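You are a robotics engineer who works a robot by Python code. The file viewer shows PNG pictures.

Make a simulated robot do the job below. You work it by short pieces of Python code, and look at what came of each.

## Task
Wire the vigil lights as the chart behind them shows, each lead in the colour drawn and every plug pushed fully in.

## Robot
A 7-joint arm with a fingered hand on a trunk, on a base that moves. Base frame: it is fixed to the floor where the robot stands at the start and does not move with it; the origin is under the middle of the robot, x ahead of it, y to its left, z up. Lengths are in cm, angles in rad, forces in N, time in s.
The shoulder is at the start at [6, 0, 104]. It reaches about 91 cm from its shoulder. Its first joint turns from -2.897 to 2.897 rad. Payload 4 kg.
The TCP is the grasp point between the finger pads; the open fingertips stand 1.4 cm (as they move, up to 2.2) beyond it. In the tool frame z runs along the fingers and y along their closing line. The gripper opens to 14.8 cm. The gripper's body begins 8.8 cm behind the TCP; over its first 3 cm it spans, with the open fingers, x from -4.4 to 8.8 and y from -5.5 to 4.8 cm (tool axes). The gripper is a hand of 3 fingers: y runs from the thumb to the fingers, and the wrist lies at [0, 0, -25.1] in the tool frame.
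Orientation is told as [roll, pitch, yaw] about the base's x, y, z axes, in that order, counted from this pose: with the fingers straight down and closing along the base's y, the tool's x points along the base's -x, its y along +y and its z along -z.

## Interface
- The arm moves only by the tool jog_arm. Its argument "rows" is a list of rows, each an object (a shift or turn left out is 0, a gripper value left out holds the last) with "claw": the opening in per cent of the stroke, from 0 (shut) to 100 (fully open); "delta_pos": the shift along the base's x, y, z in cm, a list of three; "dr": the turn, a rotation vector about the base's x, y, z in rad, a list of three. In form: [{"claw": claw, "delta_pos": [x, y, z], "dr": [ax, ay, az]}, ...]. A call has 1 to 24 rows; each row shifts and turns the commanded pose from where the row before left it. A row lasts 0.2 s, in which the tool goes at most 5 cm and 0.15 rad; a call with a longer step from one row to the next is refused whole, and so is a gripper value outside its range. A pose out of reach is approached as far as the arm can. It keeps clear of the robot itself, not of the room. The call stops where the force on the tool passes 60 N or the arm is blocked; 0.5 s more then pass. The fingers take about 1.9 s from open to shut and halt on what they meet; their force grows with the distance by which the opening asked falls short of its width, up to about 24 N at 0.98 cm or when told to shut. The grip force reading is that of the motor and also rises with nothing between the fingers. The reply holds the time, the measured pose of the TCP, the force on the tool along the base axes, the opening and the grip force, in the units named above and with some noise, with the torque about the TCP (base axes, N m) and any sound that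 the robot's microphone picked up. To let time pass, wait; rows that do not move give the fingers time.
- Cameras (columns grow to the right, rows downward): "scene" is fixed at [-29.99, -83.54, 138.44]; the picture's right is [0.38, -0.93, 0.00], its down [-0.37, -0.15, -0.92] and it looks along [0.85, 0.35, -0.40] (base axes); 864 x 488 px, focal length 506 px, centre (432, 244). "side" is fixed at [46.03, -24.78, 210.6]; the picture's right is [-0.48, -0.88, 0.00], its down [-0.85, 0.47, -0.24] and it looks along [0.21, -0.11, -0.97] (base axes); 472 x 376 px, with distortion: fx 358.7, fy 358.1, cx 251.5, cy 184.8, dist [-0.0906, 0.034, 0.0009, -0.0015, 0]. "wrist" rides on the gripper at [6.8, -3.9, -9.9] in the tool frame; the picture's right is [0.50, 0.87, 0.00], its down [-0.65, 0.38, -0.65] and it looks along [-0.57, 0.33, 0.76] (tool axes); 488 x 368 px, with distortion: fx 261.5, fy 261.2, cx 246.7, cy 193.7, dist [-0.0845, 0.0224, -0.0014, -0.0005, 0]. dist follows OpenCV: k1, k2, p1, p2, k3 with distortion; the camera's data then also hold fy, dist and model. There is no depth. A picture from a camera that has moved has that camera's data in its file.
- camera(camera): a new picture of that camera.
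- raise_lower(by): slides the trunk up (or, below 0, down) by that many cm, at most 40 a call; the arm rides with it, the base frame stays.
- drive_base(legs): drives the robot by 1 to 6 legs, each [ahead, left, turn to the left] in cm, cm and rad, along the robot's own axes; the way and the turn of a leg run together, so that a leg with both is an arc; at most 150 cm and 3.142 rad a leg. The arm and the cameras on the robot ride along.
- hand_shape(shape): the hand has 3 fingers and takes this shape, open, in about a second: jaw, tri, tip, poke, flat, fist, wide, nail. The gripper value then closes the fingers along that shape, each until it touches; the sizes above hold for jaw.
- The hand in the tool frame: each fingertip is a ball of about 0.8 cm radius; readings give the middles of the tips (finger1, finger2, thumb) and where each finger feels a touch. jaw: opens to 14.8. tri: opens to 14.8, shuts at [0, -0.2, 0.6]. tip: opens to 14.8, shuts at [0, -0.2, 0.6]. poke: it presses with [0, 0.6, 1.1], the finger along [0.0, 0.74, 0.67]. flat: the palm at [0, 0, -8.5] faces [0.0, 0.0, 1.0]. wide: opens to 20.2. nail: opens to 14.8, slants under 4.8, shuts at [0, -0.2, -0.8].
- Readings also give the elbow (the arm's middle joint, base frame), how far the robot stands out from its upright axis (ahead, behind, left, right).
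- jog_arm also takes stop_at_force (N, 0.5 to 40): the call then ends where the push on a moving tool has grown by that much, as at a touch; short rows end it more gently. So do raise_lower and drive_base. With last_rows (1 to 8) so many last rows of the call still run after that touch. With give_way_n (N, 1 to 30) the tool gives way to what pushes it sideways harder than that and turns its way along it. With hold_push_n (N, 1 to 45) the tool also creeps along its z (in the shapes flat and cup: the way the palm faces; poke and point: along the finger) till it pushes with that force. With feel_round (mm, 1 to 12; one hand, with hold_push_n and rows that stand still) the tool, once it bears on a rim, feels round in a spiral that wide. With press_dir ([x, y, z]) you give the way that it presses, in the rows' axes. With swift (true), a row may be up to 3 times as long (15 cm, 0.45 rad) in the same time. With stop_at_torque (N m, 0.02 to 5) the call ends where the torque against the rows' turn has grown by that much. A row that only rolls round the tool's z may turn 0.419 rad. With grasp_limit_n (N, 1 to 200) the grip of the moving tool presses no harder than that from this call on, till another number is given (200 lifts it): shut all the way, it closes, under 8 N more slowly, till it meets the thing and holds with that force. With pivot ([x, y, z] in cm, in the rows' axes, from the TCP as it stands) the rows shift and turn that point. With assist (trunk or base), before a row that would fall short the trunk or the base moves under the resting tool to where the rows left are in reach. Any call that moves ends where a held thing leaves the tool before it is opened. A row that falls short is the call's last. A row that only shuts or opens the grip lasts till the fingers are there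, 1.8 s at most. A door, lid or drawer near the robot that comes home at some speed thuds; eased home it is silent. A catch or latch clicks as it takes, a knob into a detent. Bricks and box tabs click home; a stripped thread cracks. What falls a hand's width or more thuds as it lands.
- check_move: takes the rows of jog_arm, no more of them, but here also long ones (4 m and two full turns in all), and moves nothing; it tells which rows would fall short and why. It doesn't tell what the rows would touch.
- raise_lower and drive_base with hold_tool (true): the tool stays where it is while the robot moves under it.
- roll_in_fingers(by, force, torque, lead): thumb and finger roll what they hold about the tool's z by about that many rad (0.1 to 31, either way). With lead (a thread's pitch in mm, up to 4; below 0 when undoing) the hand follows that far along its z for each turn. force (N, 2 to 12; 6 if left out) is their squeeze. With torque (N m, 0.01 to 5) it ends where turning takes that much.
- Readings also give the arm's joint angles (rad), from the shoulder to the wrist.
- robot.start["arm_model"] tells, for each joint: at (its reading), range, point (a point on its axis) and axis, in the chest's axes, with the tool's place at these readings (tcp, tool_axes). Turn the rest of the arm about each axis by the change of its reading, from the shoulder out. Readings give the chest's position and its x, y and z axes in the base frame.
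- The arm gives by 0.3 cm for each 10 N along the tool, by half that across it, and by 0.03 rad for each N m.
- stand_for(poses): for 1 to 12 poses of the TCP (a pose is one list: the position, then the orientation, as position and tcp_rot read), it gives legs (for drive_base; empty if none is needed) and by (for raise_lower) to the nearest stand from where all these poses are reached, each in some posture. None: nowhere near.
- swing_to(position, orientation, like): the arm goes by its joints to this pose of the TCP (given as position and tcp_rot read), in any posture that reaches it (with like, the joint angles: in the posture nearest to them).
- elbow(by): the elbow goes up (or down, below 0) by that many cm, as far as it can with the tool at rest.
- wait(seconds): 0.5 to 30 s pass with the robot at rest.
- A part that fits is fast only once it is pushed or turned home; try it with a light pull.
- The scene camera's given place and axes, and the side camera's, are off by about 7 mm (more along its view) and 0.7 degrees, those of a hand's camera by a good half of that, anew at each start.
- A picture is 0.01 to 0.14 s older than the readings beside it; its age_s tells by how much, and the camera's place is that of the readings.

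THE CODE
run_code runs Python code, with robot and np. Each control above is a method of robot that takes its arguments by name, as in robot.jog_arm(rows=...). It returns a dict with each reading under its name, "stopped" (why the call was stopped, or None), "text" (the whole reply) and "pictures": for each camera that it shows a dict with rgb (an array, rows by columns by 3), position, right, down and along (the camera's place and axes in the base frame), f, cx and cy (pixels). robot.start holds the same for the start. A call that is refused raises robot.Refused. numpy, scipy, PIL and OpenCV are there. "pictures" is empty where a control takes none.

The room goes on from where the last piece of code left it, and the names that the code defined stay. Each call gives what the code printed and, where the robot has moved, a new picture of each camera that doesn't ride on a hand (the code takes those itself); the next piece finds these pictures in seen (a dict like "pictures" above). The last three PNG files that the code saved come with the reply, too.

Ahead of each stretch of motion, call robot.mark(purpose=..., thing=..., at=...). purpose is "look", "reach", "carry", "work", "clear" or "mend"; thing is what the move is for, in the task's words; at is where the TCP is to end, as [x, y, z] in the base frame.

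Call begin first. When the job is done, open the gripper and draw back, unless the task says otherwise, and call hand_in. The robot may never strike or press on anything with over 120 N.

Request:
begin()

```text
The code runs in /workdir/runs/start0.
clock: 0.0
position: [23.59, -31.74, 113.27]
tcp_rot: [0.0, 0.0, 0.001]
contact_force: [-0.1, 0.3, -0.2]
torque: [-0.01, 0.01, 0.03]
width: 14.77
grasp_force: 0.0
shape: jaw
fingertips: [[7.12, 4.06, 0.6], [-7.01, 4.06, 0.59], [-0.07, -8.21, 0.66]]
joint angles: [-0.663, -0.295, -1.442, 1.656, -0.293, 1.524, -2.332]
elbow: [0.92, -8.59, 136.56]
trunk travel left (down, up): [-47.5, 11.5]
robot x, y, heading: [-0.21, 0.08, -0.002]
stands out: [32.0, 28.5, 31.9, 40.8]
chest position: [-0.09, 0.04, 103.93]
chest axes: [[1.0, 0.0, 0.0], [0.0, 1.0, 0.0], [0.0, 0.0, 1.0]]
at 0 s; pictures: scene, side
```

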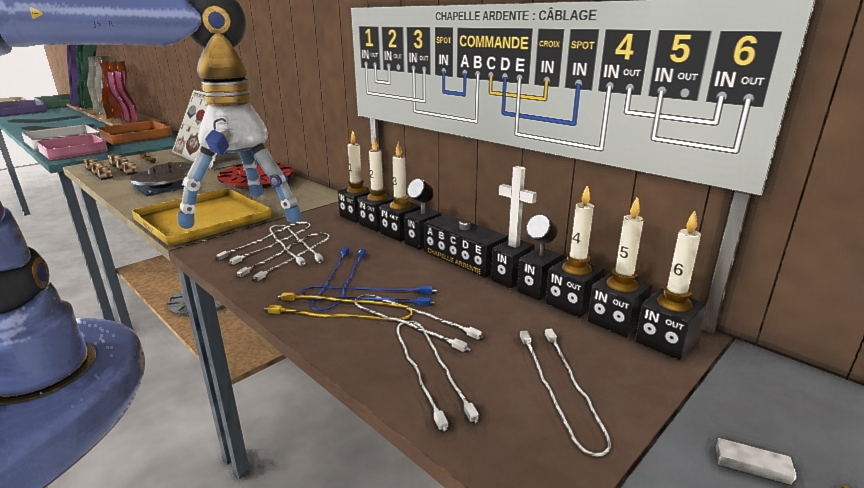

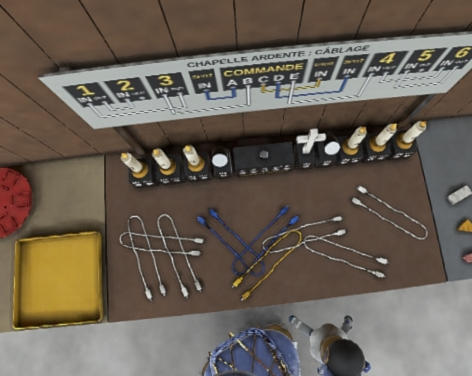

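```python
from PIL import Image
import cv2, json
print(robot.start.keys())
P=robot.start['pictures']
for k,v in P.items():
    print(k,{a:(b if a!='rgb' else b.shape) for a,b in v.items()})
print(robot.start['arm_model'])
def crop(rgb,box,s,name):
    im=Image.fromarray(rgb).crop(box); im=im.resize((int(im.width*s),int(im.height*s)),Image.LANCZOS); im.save(name)
crop(P['scene']['rgb'],(340,0,800,200),3.5,'a.png')
crop(P['scene']['rgb'],(200,150,720,470),3,'b.png')
crop(P['side']['rgb'],(90,100,460,320),4,'c.png')
```

```text
dict_keys(['stopped', 'text', 'clock', 'position', 'tcp_rot', 'contact_force', 'torque', 'width', 'grasp_force', 'shape', 'fingertips', 'joint angles', 'elbow', 'trunk travel left (down, up)', 'robot x, y, heading', 'stands out', 'chest position', 'chest axes', 'pictures', 'arm_model'])
scene {'position': array([-29.99, -83.54, 138.44]), 'right': array([ 0.3775, -0.926 ,  0.    ]), 'down': array([-0.372 , -0.1517, -0.9158]), 'along': array([ 0.848 ,  0.3457, -0.4017]), 'f': 506.0, 'cx': 432.0, 'cy': 244.0, 'age_s': 0.105, 'rgb': (488, 864, 3)}
wrist {'position': array([ 16.89, -35.64, 123.14]), 'right': array([-0.4997,  0.8662, -0.0023]), 'down': array([0.6542, 0.3792, 0.6543]), 'along': array([ 0.5677,  0.3254, -0.7562]), 'f': 261.5, 'cx': 246.7, 'cy': 193.7, 'fy': 261.2, 'dist': array([-0.0845,  0.0224, -0.0014, -0.0005,  0.    ]), 'model': 'radial', 'age_s': 0.116, 'rgb': (368, 488, 3)}
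side {'position': array([ 46.03, -24.78, 210.6 ]), 'right': array([-0.4816, -0.8764,  0.    ]), 'down': array([-0.8518,  0.4681, -0.2354]), 'along': array([ 0.2063, -0.1134, -0.9719]), 'f': 358.7, 'cx': 251.5, 'cy': 184.8, 'fy': 358.1, 'dist': array([-0.0906,  0.034 ,  0.0009, -0.0015,  0.    ]), 'model': 'radial', 'age_s': 0.116, 'rgb': (376, 472, 3)}
{'at': [-0.66288, -0.29461, -1.44251, 1.65702, -0.29269, 1.52437, -2.33089], 'range': [[-2.86234, 2.86234], [-1.46608, 2.05949], [-2.56563, 2.56563], [0.03491, 2.56563], [-2.86234, 2.86234], [-2.00713, 2.00713], [-3.00197, 3.00197]], 'point': [[6.0, 0.0, -16.17], [6.0, 0.0, 0.02], [3.69, -1.8, 9.68], [0.88, -8.59, 32.36], [7.76, -16.59, 35.39], [23.68, -31.73, 34.39], [23.69, -31.73, 27.39]], 'axis': [[0.0, 0.0, -1.0], [-0.6155, 0.7882, 0.0], [-0.2289, -0.1787, 0.9569], [0.6693, 0.6849, 0.288], [0.724, -0.6883, -0.0454], [0.689, 0.7247, -0.0002], [0.0005, -0.0008, -1.0]], 'slides': [False, False, False, False, False, False, False], 'tcp': [23.7, -31.75, 9.32], 'tool_axes': [[-1.0, 0.0, -0.0005], [0.0, 1.0, -0.0008], [0.0005, -0.0008, -1.0]]}
at 0 s; pictures: a.png, b.png, c.png
```

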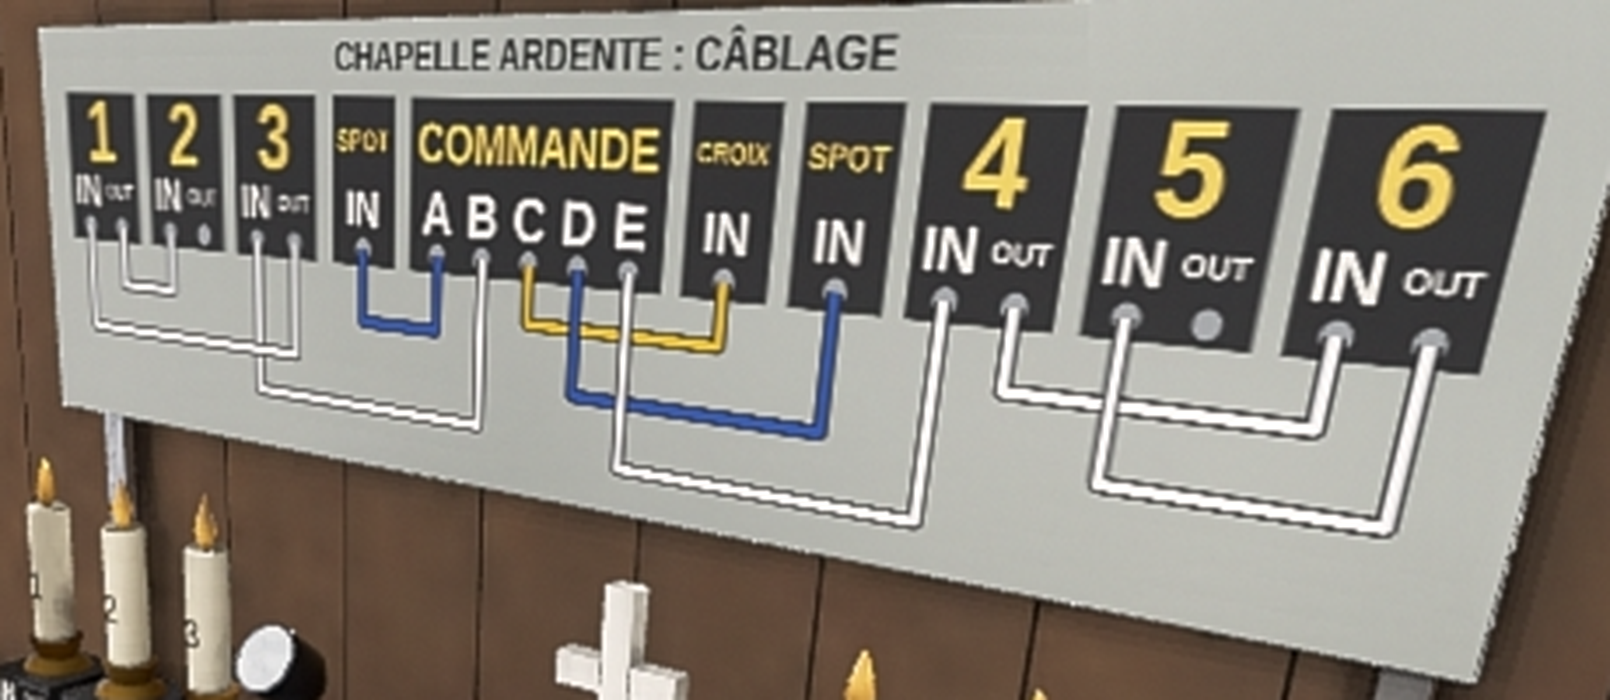

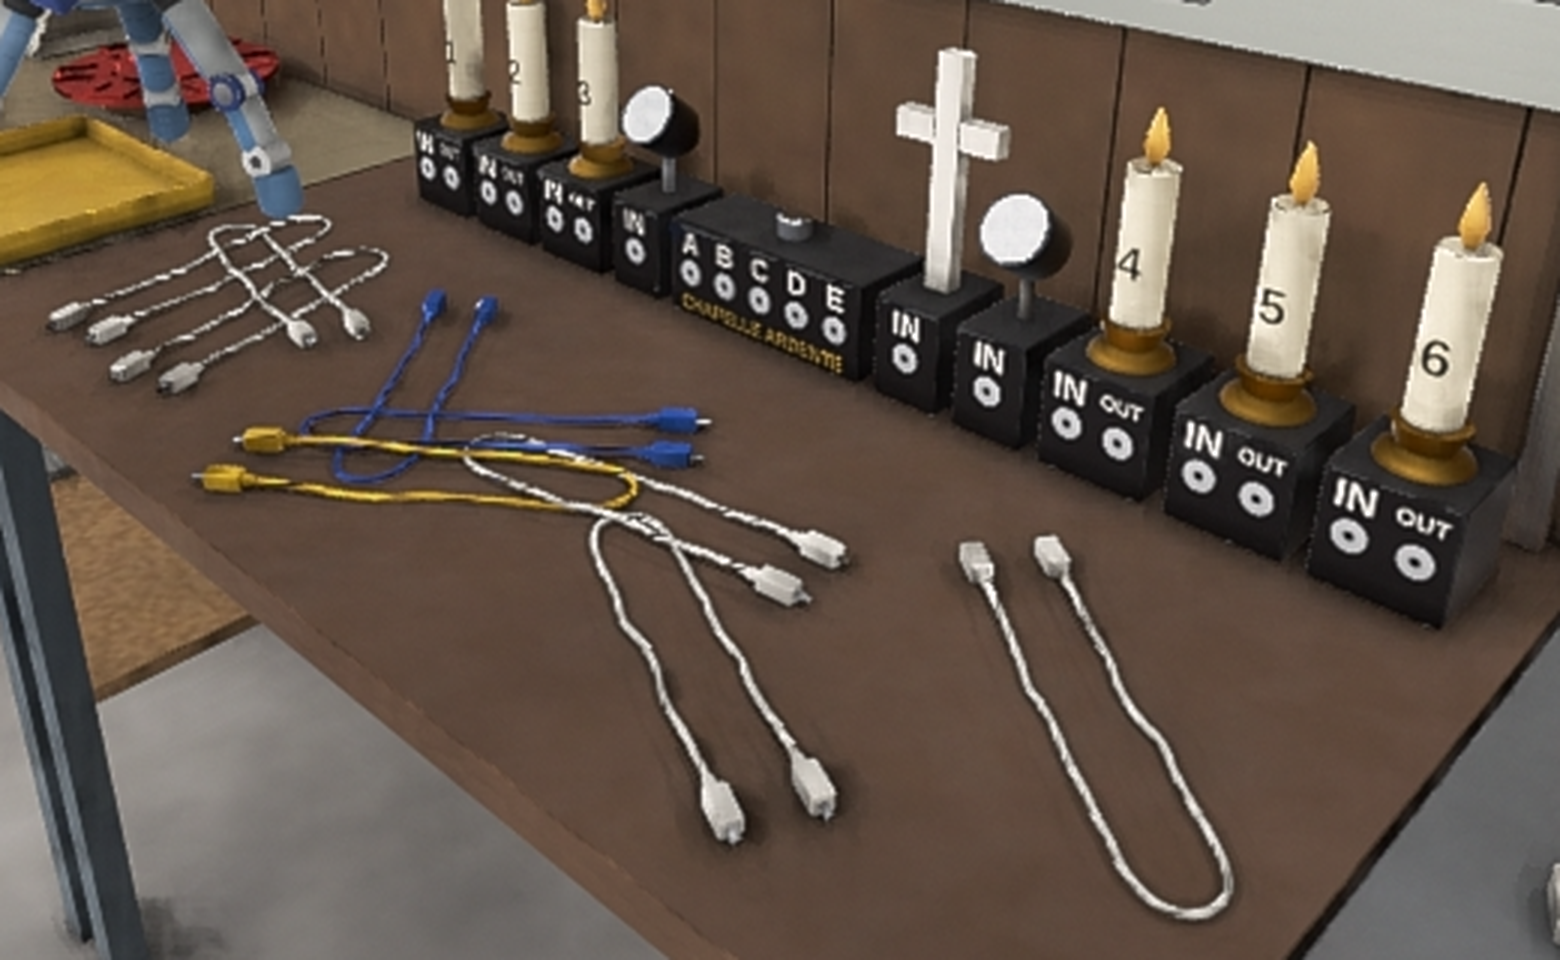

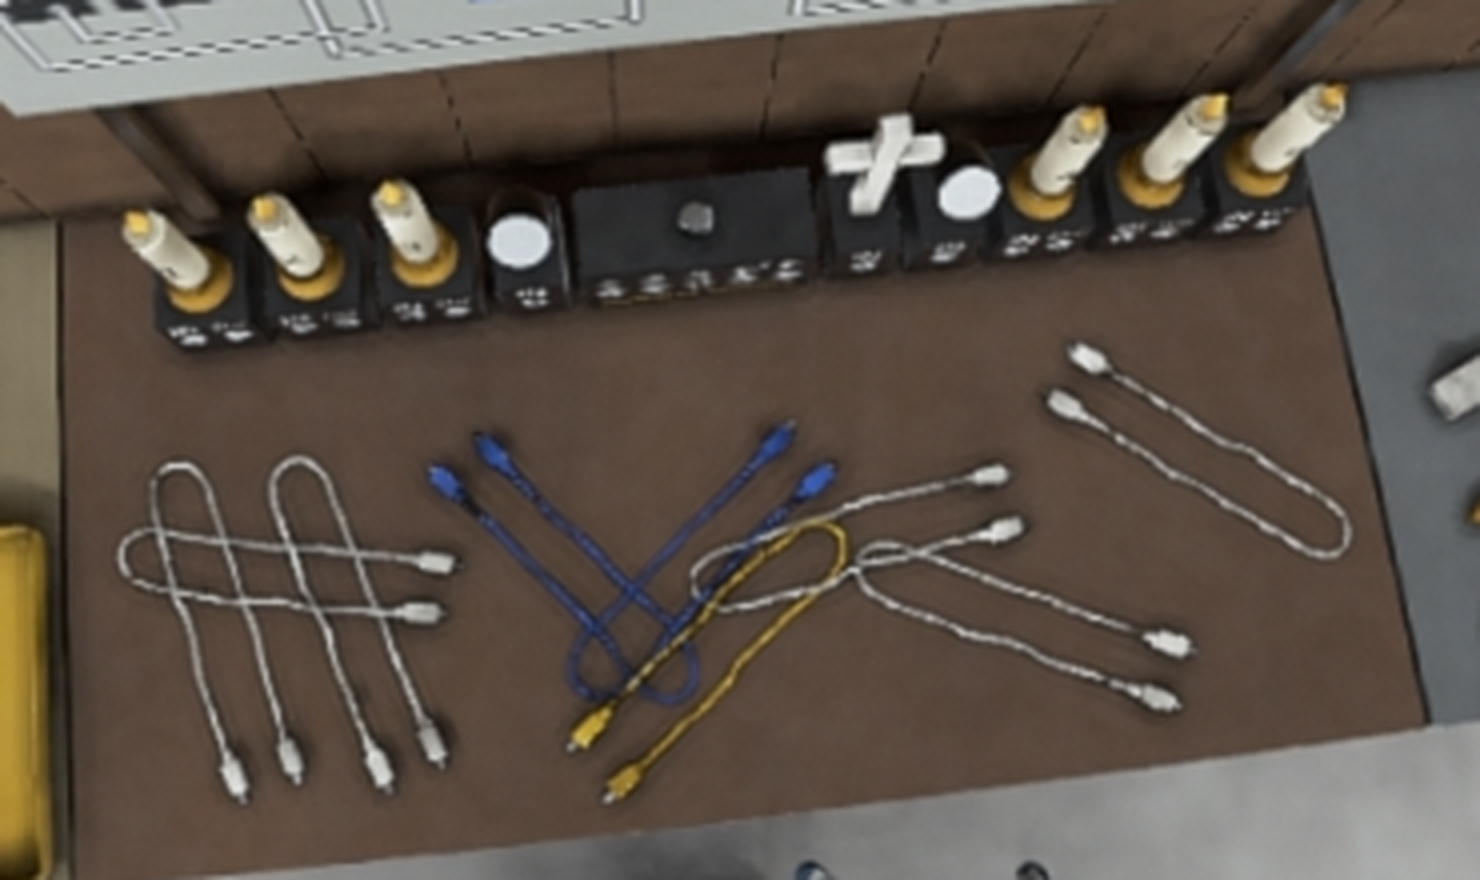

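```python
from scipy.spatial.transform import Rotation as Rot
from scipy.optimize import least_squares
def grab(cam,n=6):
    ims=[]
    for i in range(n):
        p=robot.camera(camera=cam)['pictures'][cam]; ims.append(p['rgb'].astype(float))
    p=dict(p); p['rgb']=np.clip(np.mean(ims,0),0,255).astype(np.uint8); return p
r=robot.camera(camera='scene'); print(r['text'])
S0=grab('scene',10); D0=grab('side',10); W0=grab('wrist',6)
def Kd(p):
    K=np.array([[p['f'],0,p['cx']],[0,p.get('fy',p['f']),p['cy']],[0,0,1.]]); d=np.array(p.get('dist',np.zeros(5)),float); return K,d
def Rc(p):
    R=np.array([p['right'],p['down'],p['along']],float); u,_,vt=np.linalg.svd(R); return u@vt
def proj(p,X):
    X=np.atleast_2d(np.array(X,float)); K,d=Kd(p)
    Xc=(X-p['position'])@Rc(p).T
    uv,_=cv2.projectPoints(Xc.reshape(-1,1,3),np.zeros(3),np.zeros(3),K,d); return uv.reshape(-1,2)
def ray(p,uv):
    K,d=Kd(p); n=cv2.undistortPointsIter(np.array(uv,float).reshape(-1,1,2),K,d,None,None,(3,50,1e-9)).reshape(-1,2)
    v=np.c_[n,np.ones(len(n))]@Rc(p); return v/np.linalg.norm(v,axis=1)[:,None]
def onz(p,uv,z):
    v=ray(p,uv); t=(z-p['position'][2])/v[:,2]; return p['position']+v*t[:,None]
def tri(obs):
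    A=np.zeros((3,3)); b=np.zeros(3)
    for p,uv in obs:
        v=ray(p,uv)[0]; M=np.eye(3)-np.outer(v,v); A+=M; b+=M@p['position']
    X=np.linalg.solve(A,b); return X,[np.round(proj(p,X)[0]-np.array(uv),1) for p,uv in obs]
def cc(box,s,x,y): return (box[0]+(x+.5)/s-.5, box[1]+(y+.5)/s-.5)
bs=(200,150);bd=(90,100)
pairs={'w1a':((65,316),(233,777)),'w1b':((107,329),(289,757)),'w2a':((130,367),(378,768)),'w2b':((180,377),(431,742)),
'w3a':((356,322),(434,562)),'w3b':((301,332),(421,612)),'b1a':((434,303),(444,483)),'b1b':((485,310),(491,451)),
'b2a':((677,419),(775,442)),'b2b':((672,454),(815,481)),'ya':((265,440),(592,728)),'yb':((225,479),(625,782)),
'w4a':((823,548),(990,476)),'w4b':((778,585),(1003,530)),'w5a':((813,785),(1167,643)),'w5b':((722,808),(1157,697)),
'w6a':((1051,555),(1088,359)),'w6b':((976,562),(1065,405)),'knob':((794,218),(696,215)),'f6':((1482,183),(1335,92)),'f1':((None),None)}
for k,(a,b) in pairs.items():
    if a is None: continue
    X,e=tri([(S0,cc(bs,3,*a)),(D0,cc(bd,4,*b))]); print(k,X.round(1),e)
crop(W0['rgb'],(0,0,488,368),3,'a.png')
crop(S0['rgb'],(330,170,530,300),7,'b.png')
crop(S0['rgb'],(500,230,720,370),7,'c.png')
```

```text
taken
w1a [56.5  9.4 84.9] [array([-2.2,  0. ]), array([ 0.6, -1.5])]
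w1b [55.8  4.4 84.9] [array([-2.5,  0.1]), array([ 0.7, -1.6])]
w2a [51.4 -1.8 84.7] [array([-2.5,  0.1]), array([ 0.6, -1.6])]
w2b [51.1 -6.8 84.8] [array([-2.7,  0.2]), array([ 0.7, -1.6])]
w3a [ 64.5 -14.   84.9] [array([-2. ,  0.2]), array([ 0.6, -1.3])]
w3b [ 61.2 -11.   85. ] [array([-1.8,  0.2]), array([ 0.5, -1.2])]
b1a [ 70.3 -17.9  84.9] [array([-2. ,  0.3]), array([ 0.7, -1.3])]
b1b [ 70.8 -22.8  84.9] [array([-1.5,  0.2]), array([ 0.5, -0.9])]
b2a [ 59.3 -45.2  84.9] [array([-1.5,  0.3]), array([ 0.5, -0.8])]
b2b [ 54.6 -46.7  84.8] [array([-2.1,  0.5]), array([ 0.7, -1.1])]
ya [ 45.5 -19.3  84.9] [array([-1.8,  0.2]), array([ 0.4, -1.1])]
yb [ 40.3 -19.7  84.7] [array([-2.6,  0.3]), array([ 0.5, -1.4])]
w4a [ 47.3 -60.3  85. ] [array([-1.1,  0.3]), array([ 0.4, -0.5])]
w4b [ 42.7 -58.9  84.8] [array([-1.5,  0.4]), array([ 0.4, -0.7])]
w5a [ 27.2 -66.3  84.8] [array([-1.3,  0.3]), array([ 0.3, -0.5])]
w5b [ 23.8 -62.8  85.1] [array([-0.7,  0.2]), array([ 0.2, -0.3])]
w6a [ 52.  -73.7  85. ] [array([-0.7,  0.2]), array([ 0.2, -0.3])]
w6b [ 49.5 -69.6  85. ] [array([-0.7,  0.2]), array([ 0.2, -0.3])]
knob [ 78.6 -47.5  94. ] [array([-0.8,  0.2]), array([ 0.3, -0.5])]
f6 [ 59.3 -93.5 109.6] [array([-2.9,  1.3]), array([ 1.3, -1. ])]
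at 0 s; pictures: a.png, b.png, c.png
```

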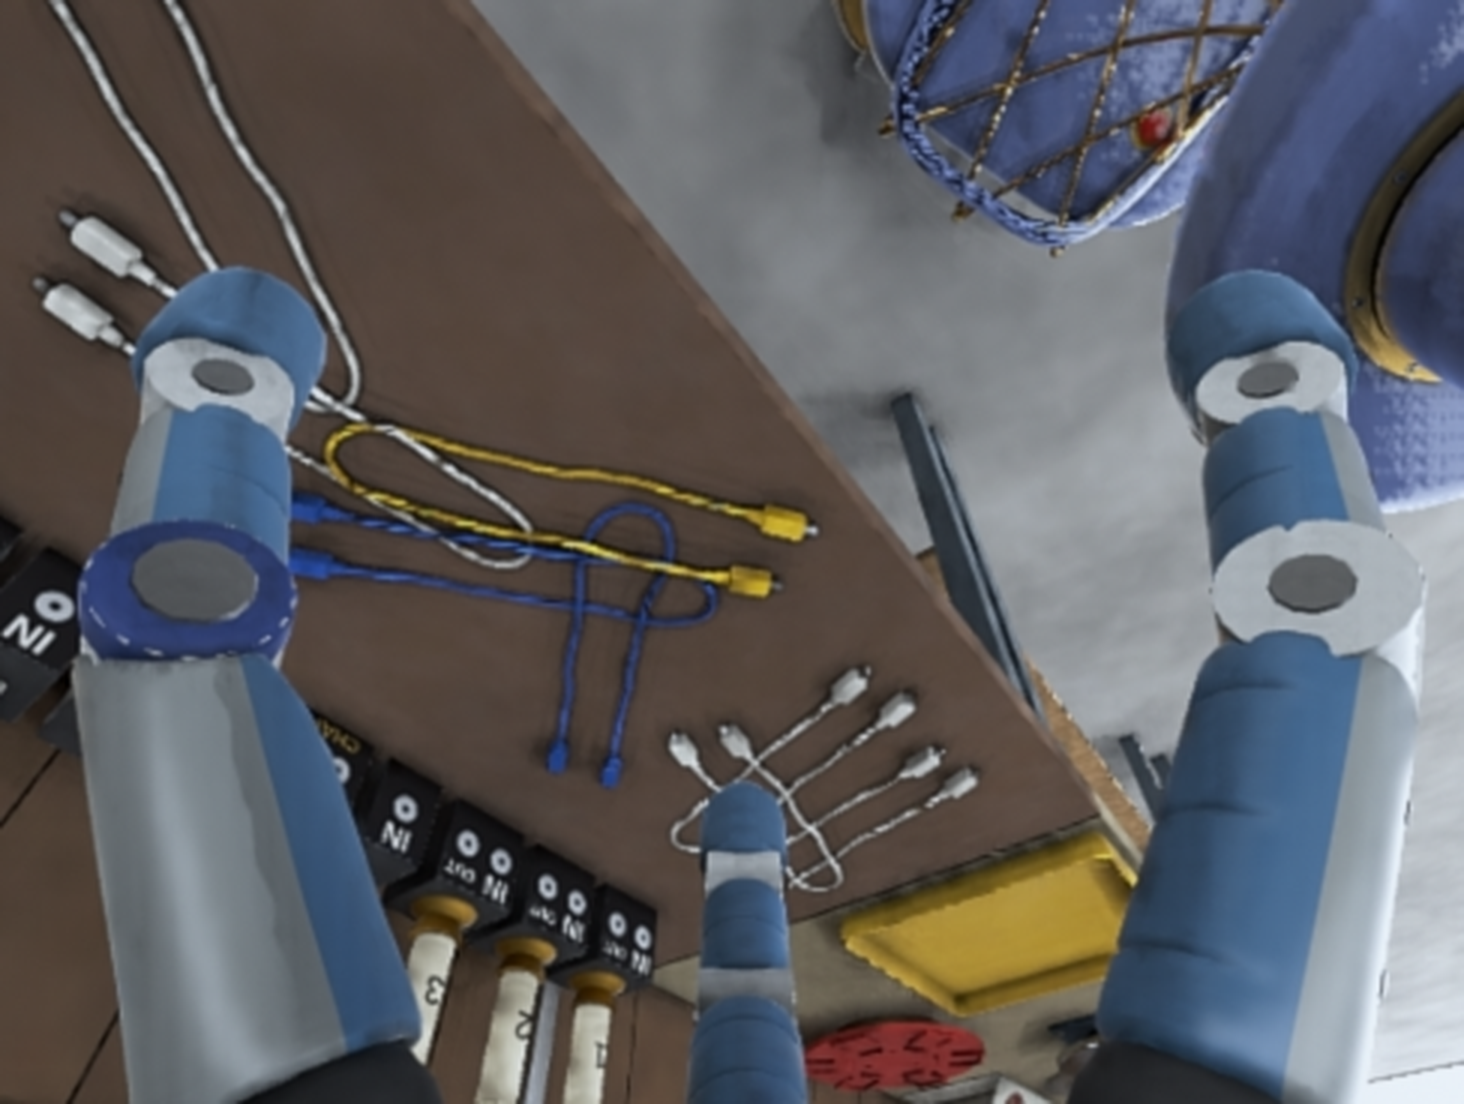

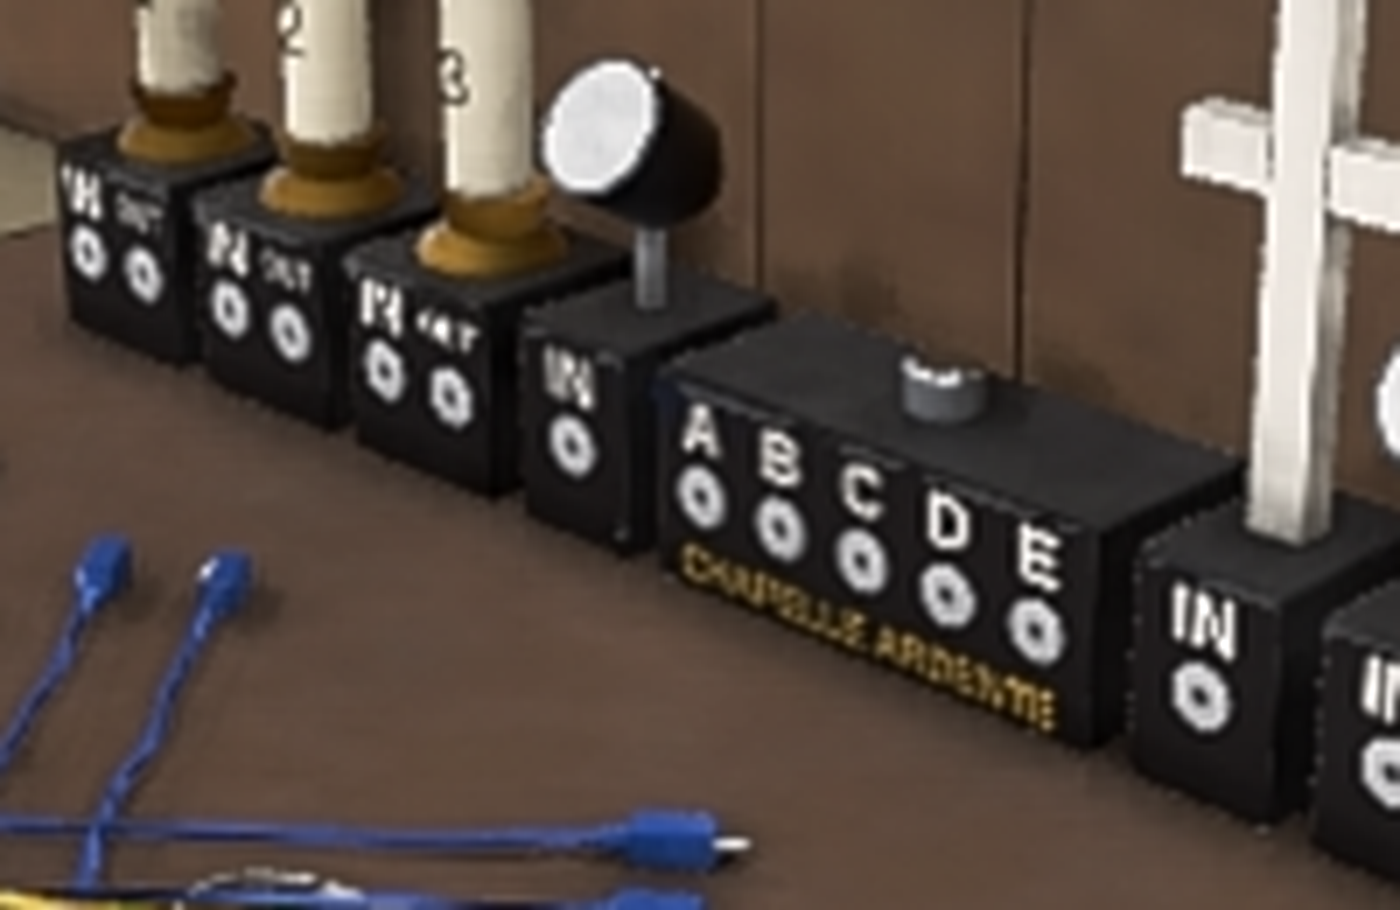

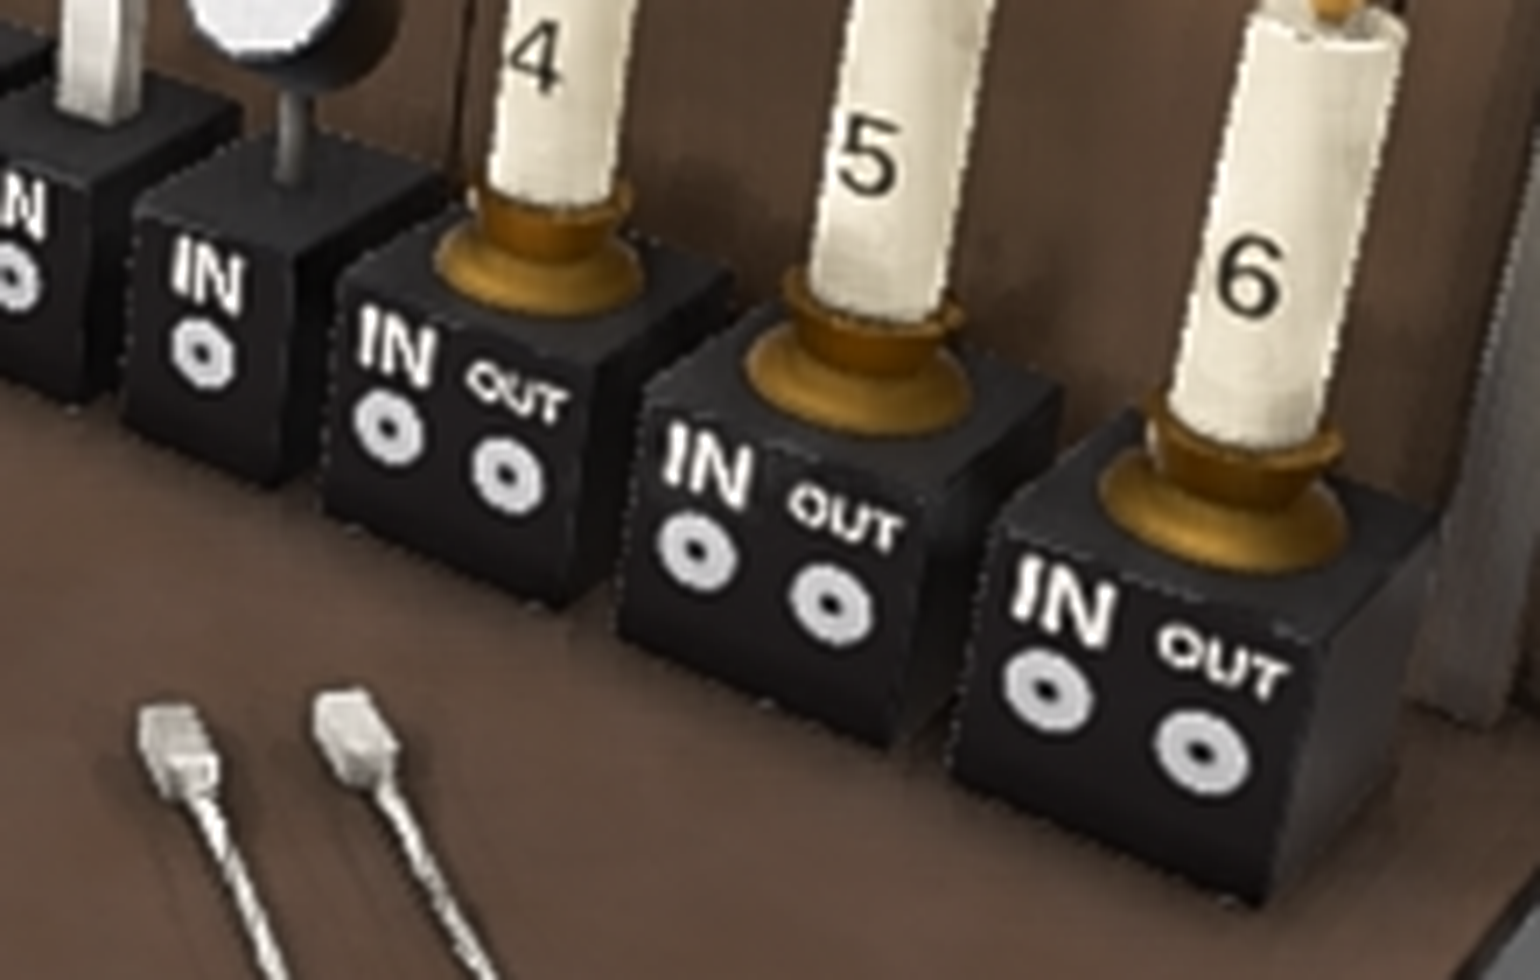

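```python
names=['1I','1O','2I','2O','3I','3O','SL','A','B','C','D','E','X','SR','4I','4O','5I','5O','6I','6O']
zb=[(88,252),(143,275),(229,309),(290,333),(384,371),(451,398),(572,446),(701,497),(781,528),(861,561),(947,595),(1036,631),(1201,696)]
zc=[(202,354),(388,427),(507,474),(696,550),(831,603),(1047,690),(1201,752)]
sS={n:cc((330,170),7,*u) for n,u in zip(names,zb)}; sS.update({n:cc((500,230),7,*u) for n,u in zip(names[13:],zc)})
sW={n:cc((0,0),3,*u) for n,u in zip(names,[(642,938),(617,922),(576,902),(547,886),(500,861),(467,843),(405,808)])}
sW['X']=cc((0,0),3,54,606)
for n in sW: X,e=tri([(S0,sS[n]),(W0,sW[n])]); print(n,X.round(1),e)
for n in names: print(n,onz(S0,sS[n],88.6).round(1))
print('edge',onz(D0,[cc(bd,4,*u) for u in [(230,872),(800,805),(1428,722),(1305,190),(62,222)]],84.1).round(1))
crop(S0['rgb'],(150,0,330,240),5,'a.png')
crop(W0['rgb'],(0,55,80,130),14,'b.png')
crop(W0['rgb'],(220,150,300,220),14,'c.png')
```

```text
1I [91.1 -5.1 88. ] [array([-1.1,  2.2]), array([-1.2,  2.2])]
1O [89.5 -8.6 87.9] [array([-1.2,  2.5]), array([-1.5,  2.5])]
2I [ 87.9 -13.6  87.7] [array([-1.1,  2.3]), array([-1.4,  2.3])]
2O [ 86.7 -17.1  87.5] [array([-1.2,  2.4]), array([-1.5,  2.4])]
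3I [ 84.7 -22.4  87.4] [array([-1.1,  2.4]), array([-1.5,  2.4])]
3O [ 83.5 -25.8  87.2] [array([-1.1,  2.4]), array([-1.6,  2.4])]
SL [ 81.1 -32.   87.1] [array([-1.2,  2.6]), array([-1.8,  2.5])]
X [ 70.3 -59.2  86.8] [array([-1.2,  2.8]), array([-2.7,  2.7])]
1I [[91.4 -5.3 88.6]]
1O [[89.8 -8.9 88.6]]
2I [[ 87.6 -14.2  88.6]]
2O [[ 86.1 -17.9  88.6]]
3I [[ 83.8 -23.2  88.6]]
3O [[ 82.2 -26.9  88.6]]
SL [[ 79.6 -33.1  88.6]]
A [[ 77.  -39.3  88.6]]
B [[ 75.5 -42.9  88.6]]
C [[ 73.9 -46.5  88.6]]
D [[ 72.4 -50.1  88.6]]
E [[ 70.9 -53.7  88.6]]
X [[ 68.3 -59.9  88.6]]
SR [[ 65.3 -66.6  88.6]]
4I [[ 62.9 -72.6  88.6]]
4O [[ 61.4 -76.2  88.6]]
5I [[ 59.1 -81.5  88.6]]
5O [[ 57.6 -85.1  88.6]]
6I [[ 55.3 -90.5  88.6]]
6O [[ 53.8 -94.   88.6]]
edge [[  49.3   13.7   84.1]
 [  31.   -31.3   84.1]
 [   9.6  -83.1   84.1]
 [  55.7 -101.5   84.1]
 [ 109.4    3.1   84.1]]
at 0 s; pictures: a.png, b.png, c.png
```

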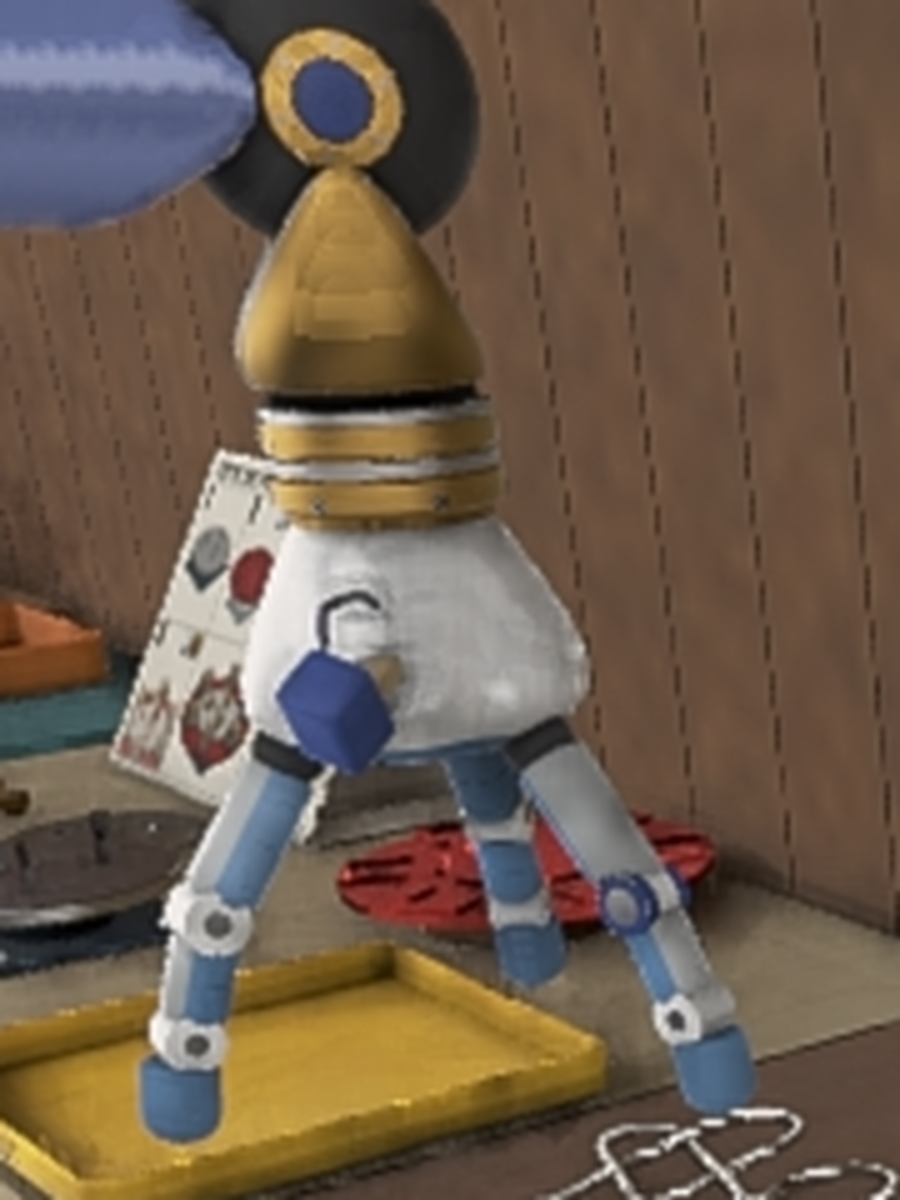

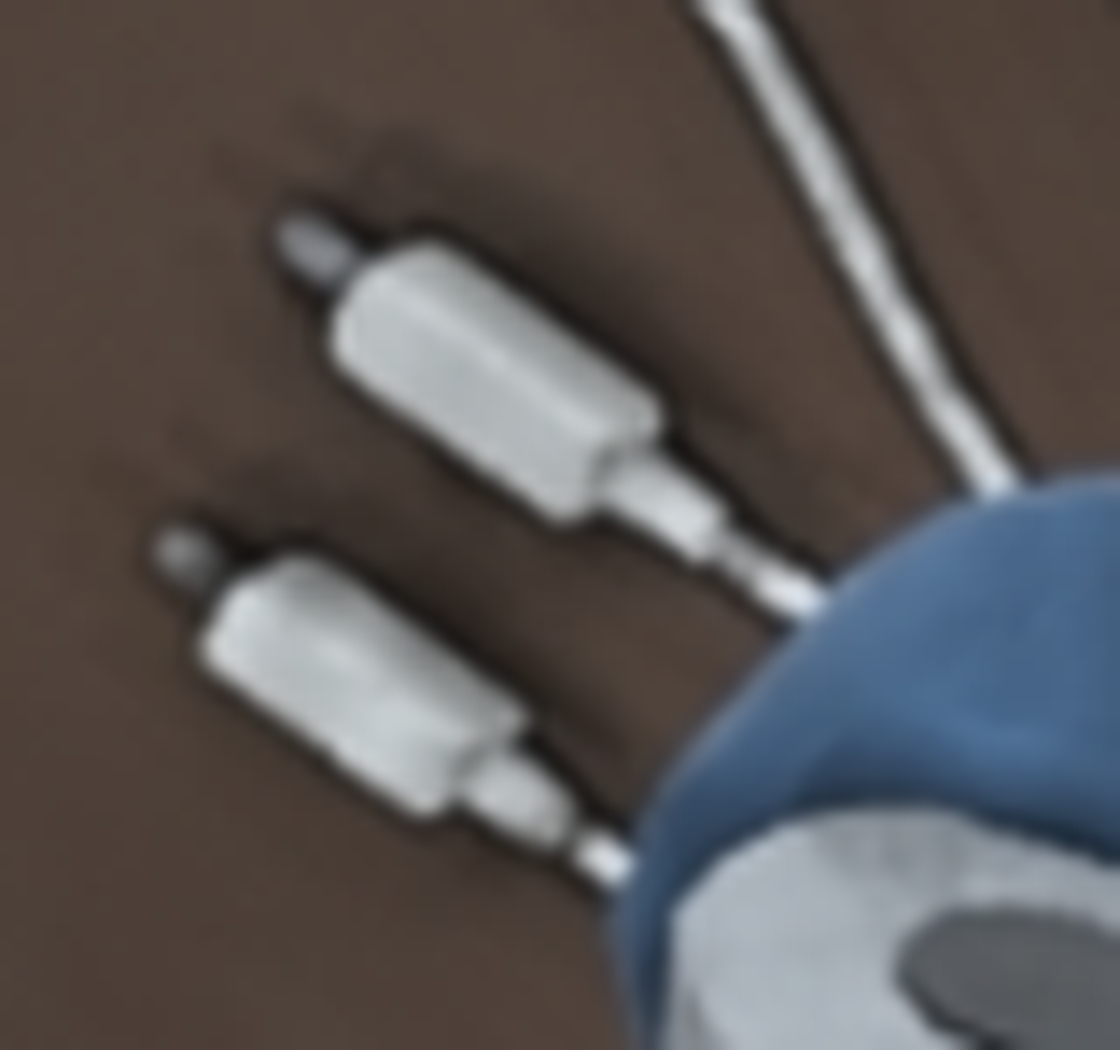

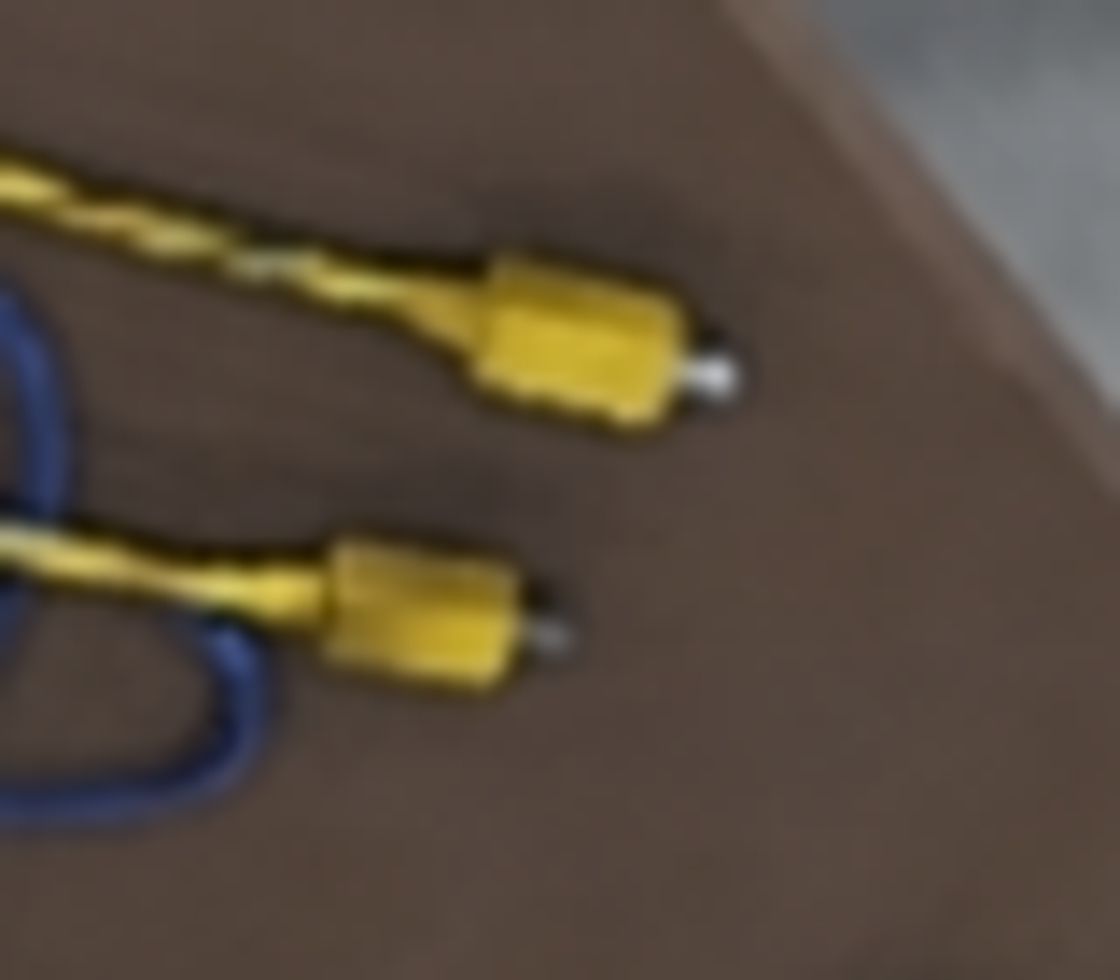

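```python
def adj(p,x):
    q=dict(p); R=Rc(p); R2=Rot.from_rotvec(x[3:6]).as_matrix()@R   # delta in camera axes
    q['right'],q['down'],q['along']=R2; q['position']=np.array(p['position'])+R.T@x[:3]; return q
plW={'w1a':(960,783),'w1b':(921,763),'w2a':(897,711),'w2b':(850,687),'w3a':(683,750),'w3b':(735,742),'b1a':(610,772),'b1b':(557,757),'ya':(750,581),'yb':(785,523),'w4a':(77,312),'w4b':(106,247)}
plS={k:cc(bs,3,*v[0]) for k,v in pairs.items() if k[0] in 'wby'}; plD={k:cc(bd,4,*v[1]) for k,v in pairs.items() if k[0] in 'wby'}
plWW={k:cc((0,0),3,*v) for k,v in plW.items()}
pk=list(plS)
st=robot.start
def Rt(rpy): return Rot.from_euler('xyz',rpy).as_matrix()@np.diag([-1,1,-1.])
tipsW=np.array(st['position'])+np.array(st['fingertips'])@Rt(st['tcp_rot']).T
print(tipsW, proj(S0,tipsW), proj(D0,tipsW), proj(W0,tipsW)*3)
def unpack(x):
    return x[0:6],x[6:12],x[12:18],x[18],x[19:23],x[23:43],x[43:].reshape(-1,2)
def sockX(g,bb):
    av=np.array([np.cos(g[2]),np.sin(g[2]),0]); bv=np.array([-av[1],av[0],0])
    return np.array([g[0],g[1],g[3]])+np.outer(bb,bv)
def res(x):
    xs,xd,xw,zp,g,bb,pp=unpack(x); S,D,W=adj(S0,xs),adj(D0,xd),adj(W0,xw)
    X=sockX(g,bb); r=[]
    r+=list(((proj(S,X)-np.array([sS[n] for n in names]))/0.3).ravel())
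    for n in sW: r+=list((proj(W,X[names.index(n)])[0]-sW[n])/0.4)
    for i,k in enumerate(pk):
        Y=[*pp[i],zp]; r+=list((proj(S,Y)[0]-plS[k])/0.7); r+=list((proj(D,Y)[0]-plD[k])/0.5)
        if k in plWW: r+=list((proj(W,Y)[0]-plWW[k])/0.7)
    r+=list(xs/[.5,.5,.9,.008,.008,.008]); r+=list(xd/[.5,.5,.9,.008,.008,.008]); r+=list(xw/[.25,.25,.4,.005,.005,.005]); r.append(bb[9]/.01)
    return np.array(r)
x0=np.r_[np.zeros(18),84.9,73.9,-46.5,-0.4,88.6,[44.8,40.8,35.1,31.1,25.3,21.3,14.6,7.8,3.9,0,-3.9,-7.8,-14.5,-21.9,-28.3,-32.2,-38,-41.9,-47.8,-51.6],np.array([onz(D0,plD[k],84.9)[0,:2] for k in pk]).ravel()]
sol=least_squares(res,x0,loss='soft_l1'); xs,xd,xw,zp,g,bb,pp=unpack(sol.x)
np.set_printoptions(suppress=True,precision=3,linewidth=160)
print(np.sqrt(np.mean(sol.fun**2)),xs,xd,xw,zp,g,bb,sep='\n')
print(np.sqrt(np.diag(np.linalg.inv(sol.jac.T@sol.jac)))[:24])
W=adj(W0,xw)
for nm,u in [('top a',(335,335)),('top b',(560,520)),('top c',(600,455)),('top d',(385,275))]: print(nm,onz(W,cc((0,55),14,*u),zp+.8))
print('pin',onz(W,cc((0,55),14,280,225),zp),'relief end',onz(W,cc((0,55),14,712,540),zp),'bottom',onz(W,cc((0,55),14,655,405),zp-.8),onz(W,cc((0,55),14,435,243),zp-.8))
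```

```text
[[ 16.46594356 -27.68712203 112.67      ]
 [ 30.5959365  -27.67299203 112.68      ]
 [ 23.66820996 -39.9499259  112.61      ]] [[181.5269276  228.22607636]
 [251.78908055 197.66922566]
 [288.58574264 223.19594214]] [[317.02613824 368.04888047]
 [289.65145507 318.28108956]
 [343.19792504 318.23639196]] [[1260.11282277  280.44657952]
 [ 743.34034567  799.85597653]
 [ 227.46819798  285.42085509]]
0.4044576071294826
[-0.368  0.06  -0.16   0.01   0.    -0.005]
[-0.33  -0.128  0.326 -0.006  0.009 -0.008]
[-0.085 -0.038 -0.181  0.003 -0.005  0.002]
82.6316716996265
[ 76.341 -45.214  -0.396  85.937]
[ 45.718  41.715  35.798  31.789  25.82   21.817  14.89    7.97    3.921   0.     -4.023  -8.026 -14.986 -22.468 -29.136 -33.139 -39.126 -43.124 -49.127
 -53.123]
[0.463 0.364 0.62  0.003 0.004 0.003 0.596 0.494 0.757 0.005 0.005 0.005 0.255 0.233 0.415 0.004 0.005 0.004 0.605 0.737 0.485 0.006 0.627 0.473]
top a [[ 43.794 -59.496  83.432]]
top b [[ 44.808 -57.114  83.432]]
top c [[ 43.781 -56.745  83.432]]
top d [[ 42.811 -59.01   83.432]]
pin [[ 43.317 -60.548  82.632]] relief end [[ 44.749 -55.915  82.632]] bottom [[ 43.922 -57.043  81.832]] [[ 43.19  -59.438  81.832]]
at 0 s; pictures: none, as the robot has not moved
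```

```python
from PIL import ImageDraw
CAL={'scene':xs.copy(),'side':xd.copy(),'wrist':xw.copy()}
G=g.copy(); ZT=82.0
av=np.array([np.cos(G[2]),np.sin(G[2]),0]); bv=np.array([-av[1],av[0],0]); O=np.array([G[0],G[1],0]); ez=np.array([0,0,1.])
def T2W(a,b,z): return O+a*av+b*bv+z*ez
def W2T(X): X=np.array(X,float); return np.stack([(X-O)@av,(X-O)@bv,X[...,2]],-1)
SB=dict(zip(names,bb))
def topview(p,z,name,ar=(-52,10),br=(-62,58),s=13,grid=10):
    A=np.arange(ar[1],ar[0],-1/s); B=np.arange(br[1],br[0],-1/s)
    BB,AA=np.meshgrid(B,A); X=O+AA[...,None]*av+BB[...,None]*bv+z*ez
    K,d=Kd(p); Xc=(X-p['position'])@Rc(p).T; x=Xc[...,0]/Xc[...,2]; y=Xc[...,1]/Xc[...,2]; r2=x*x+y*y
    f=1+d[0]*r2+d[1]*r2*r2; u=K[0,0]*(x*f+2*d[2]*x*y+d[3]*(r2+2*x*x))+K[0,2]; v=K[1,1]*(y*f+d[2]*(r2+2*y*y)+2*d[3]*x*y)+K[1,2]
    u[Xc[...,2]<0.5]=-9
    im=Image.fromarray(cv2.remap(p['rgb'],u.astype('f4'),v.astype('f4'),cv2.INTER_CUBIC)); dr=ImageDraw.Draw(im,'RGBA')
    for a in np.arange(np.ceil(ar[0]/grid)*grid,ar[1],grid): dr.line([0,(ar[1]-a)*s,im.width,(ar[1]-a)*s],fill=(0,255,0,70)); dr.text((2,(ar[1]-a)*s),'%g'%a,fill=(0,255,0,255))
    for b in np.arange(np.ceil(br[0]/grid)*grid,br[1],grid): dr.line([(br[1]-b)*s,0,(br[1]-b)*s,im.height],fill=(0,255,0,70)); dr.text(((br[1]-b)*s+2,2),'%g'%b,fill=(0,255,0,255))
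    if name: im.save(name)
    return im
topview(adj(D0,xd),82.6,'a.png')
topview(adj(W0,xw),82.3,'b.png',ar=(-46,-10),br=(-30,24),s=26)
topview(adj(S0,xs),82.3,'c.png',ar=(-46,-10),br=(-30,24),s=26)
for i,k in enumerate(pk): print(k,W2T([*pp[i],zp]).round(1))
print(W2T([-0.21,0.08,0]))
```

```text
w1a [-38.6  45.2  82.6]
w1b [-37.3  40.2  82.6]
w2a [-39.   32.5  82.6]
w2b [-37.4  27.8  82.6]
w3a [-21.9  26.2  82.6]
w3b [-26.2  27.8  82.6]
b1a [-14.8  24.8  82.6]
b1b [-12.6  20.4  82.6]
b2a [-14.5  -5.2  82.6]
b2b [-18.4  -8.4  82.6]
ya [-37.7  14.1  82.6]
yb [-42.5  11.5  82.6]
w4a [-19.9 -23.9  82.6]
w4b [-24.8 -24.5  82.6]
w5a [-36.5 -37.4  82.6]
w5b [-41.  -35.3  82.6]
w6a [-10.2 -34.9  82.6]
w6b [-14.2 -31.9  82.6]
[-88.099  12.258   0.   ]
at 0 s; pictures: a.png, b.png, c.png
```

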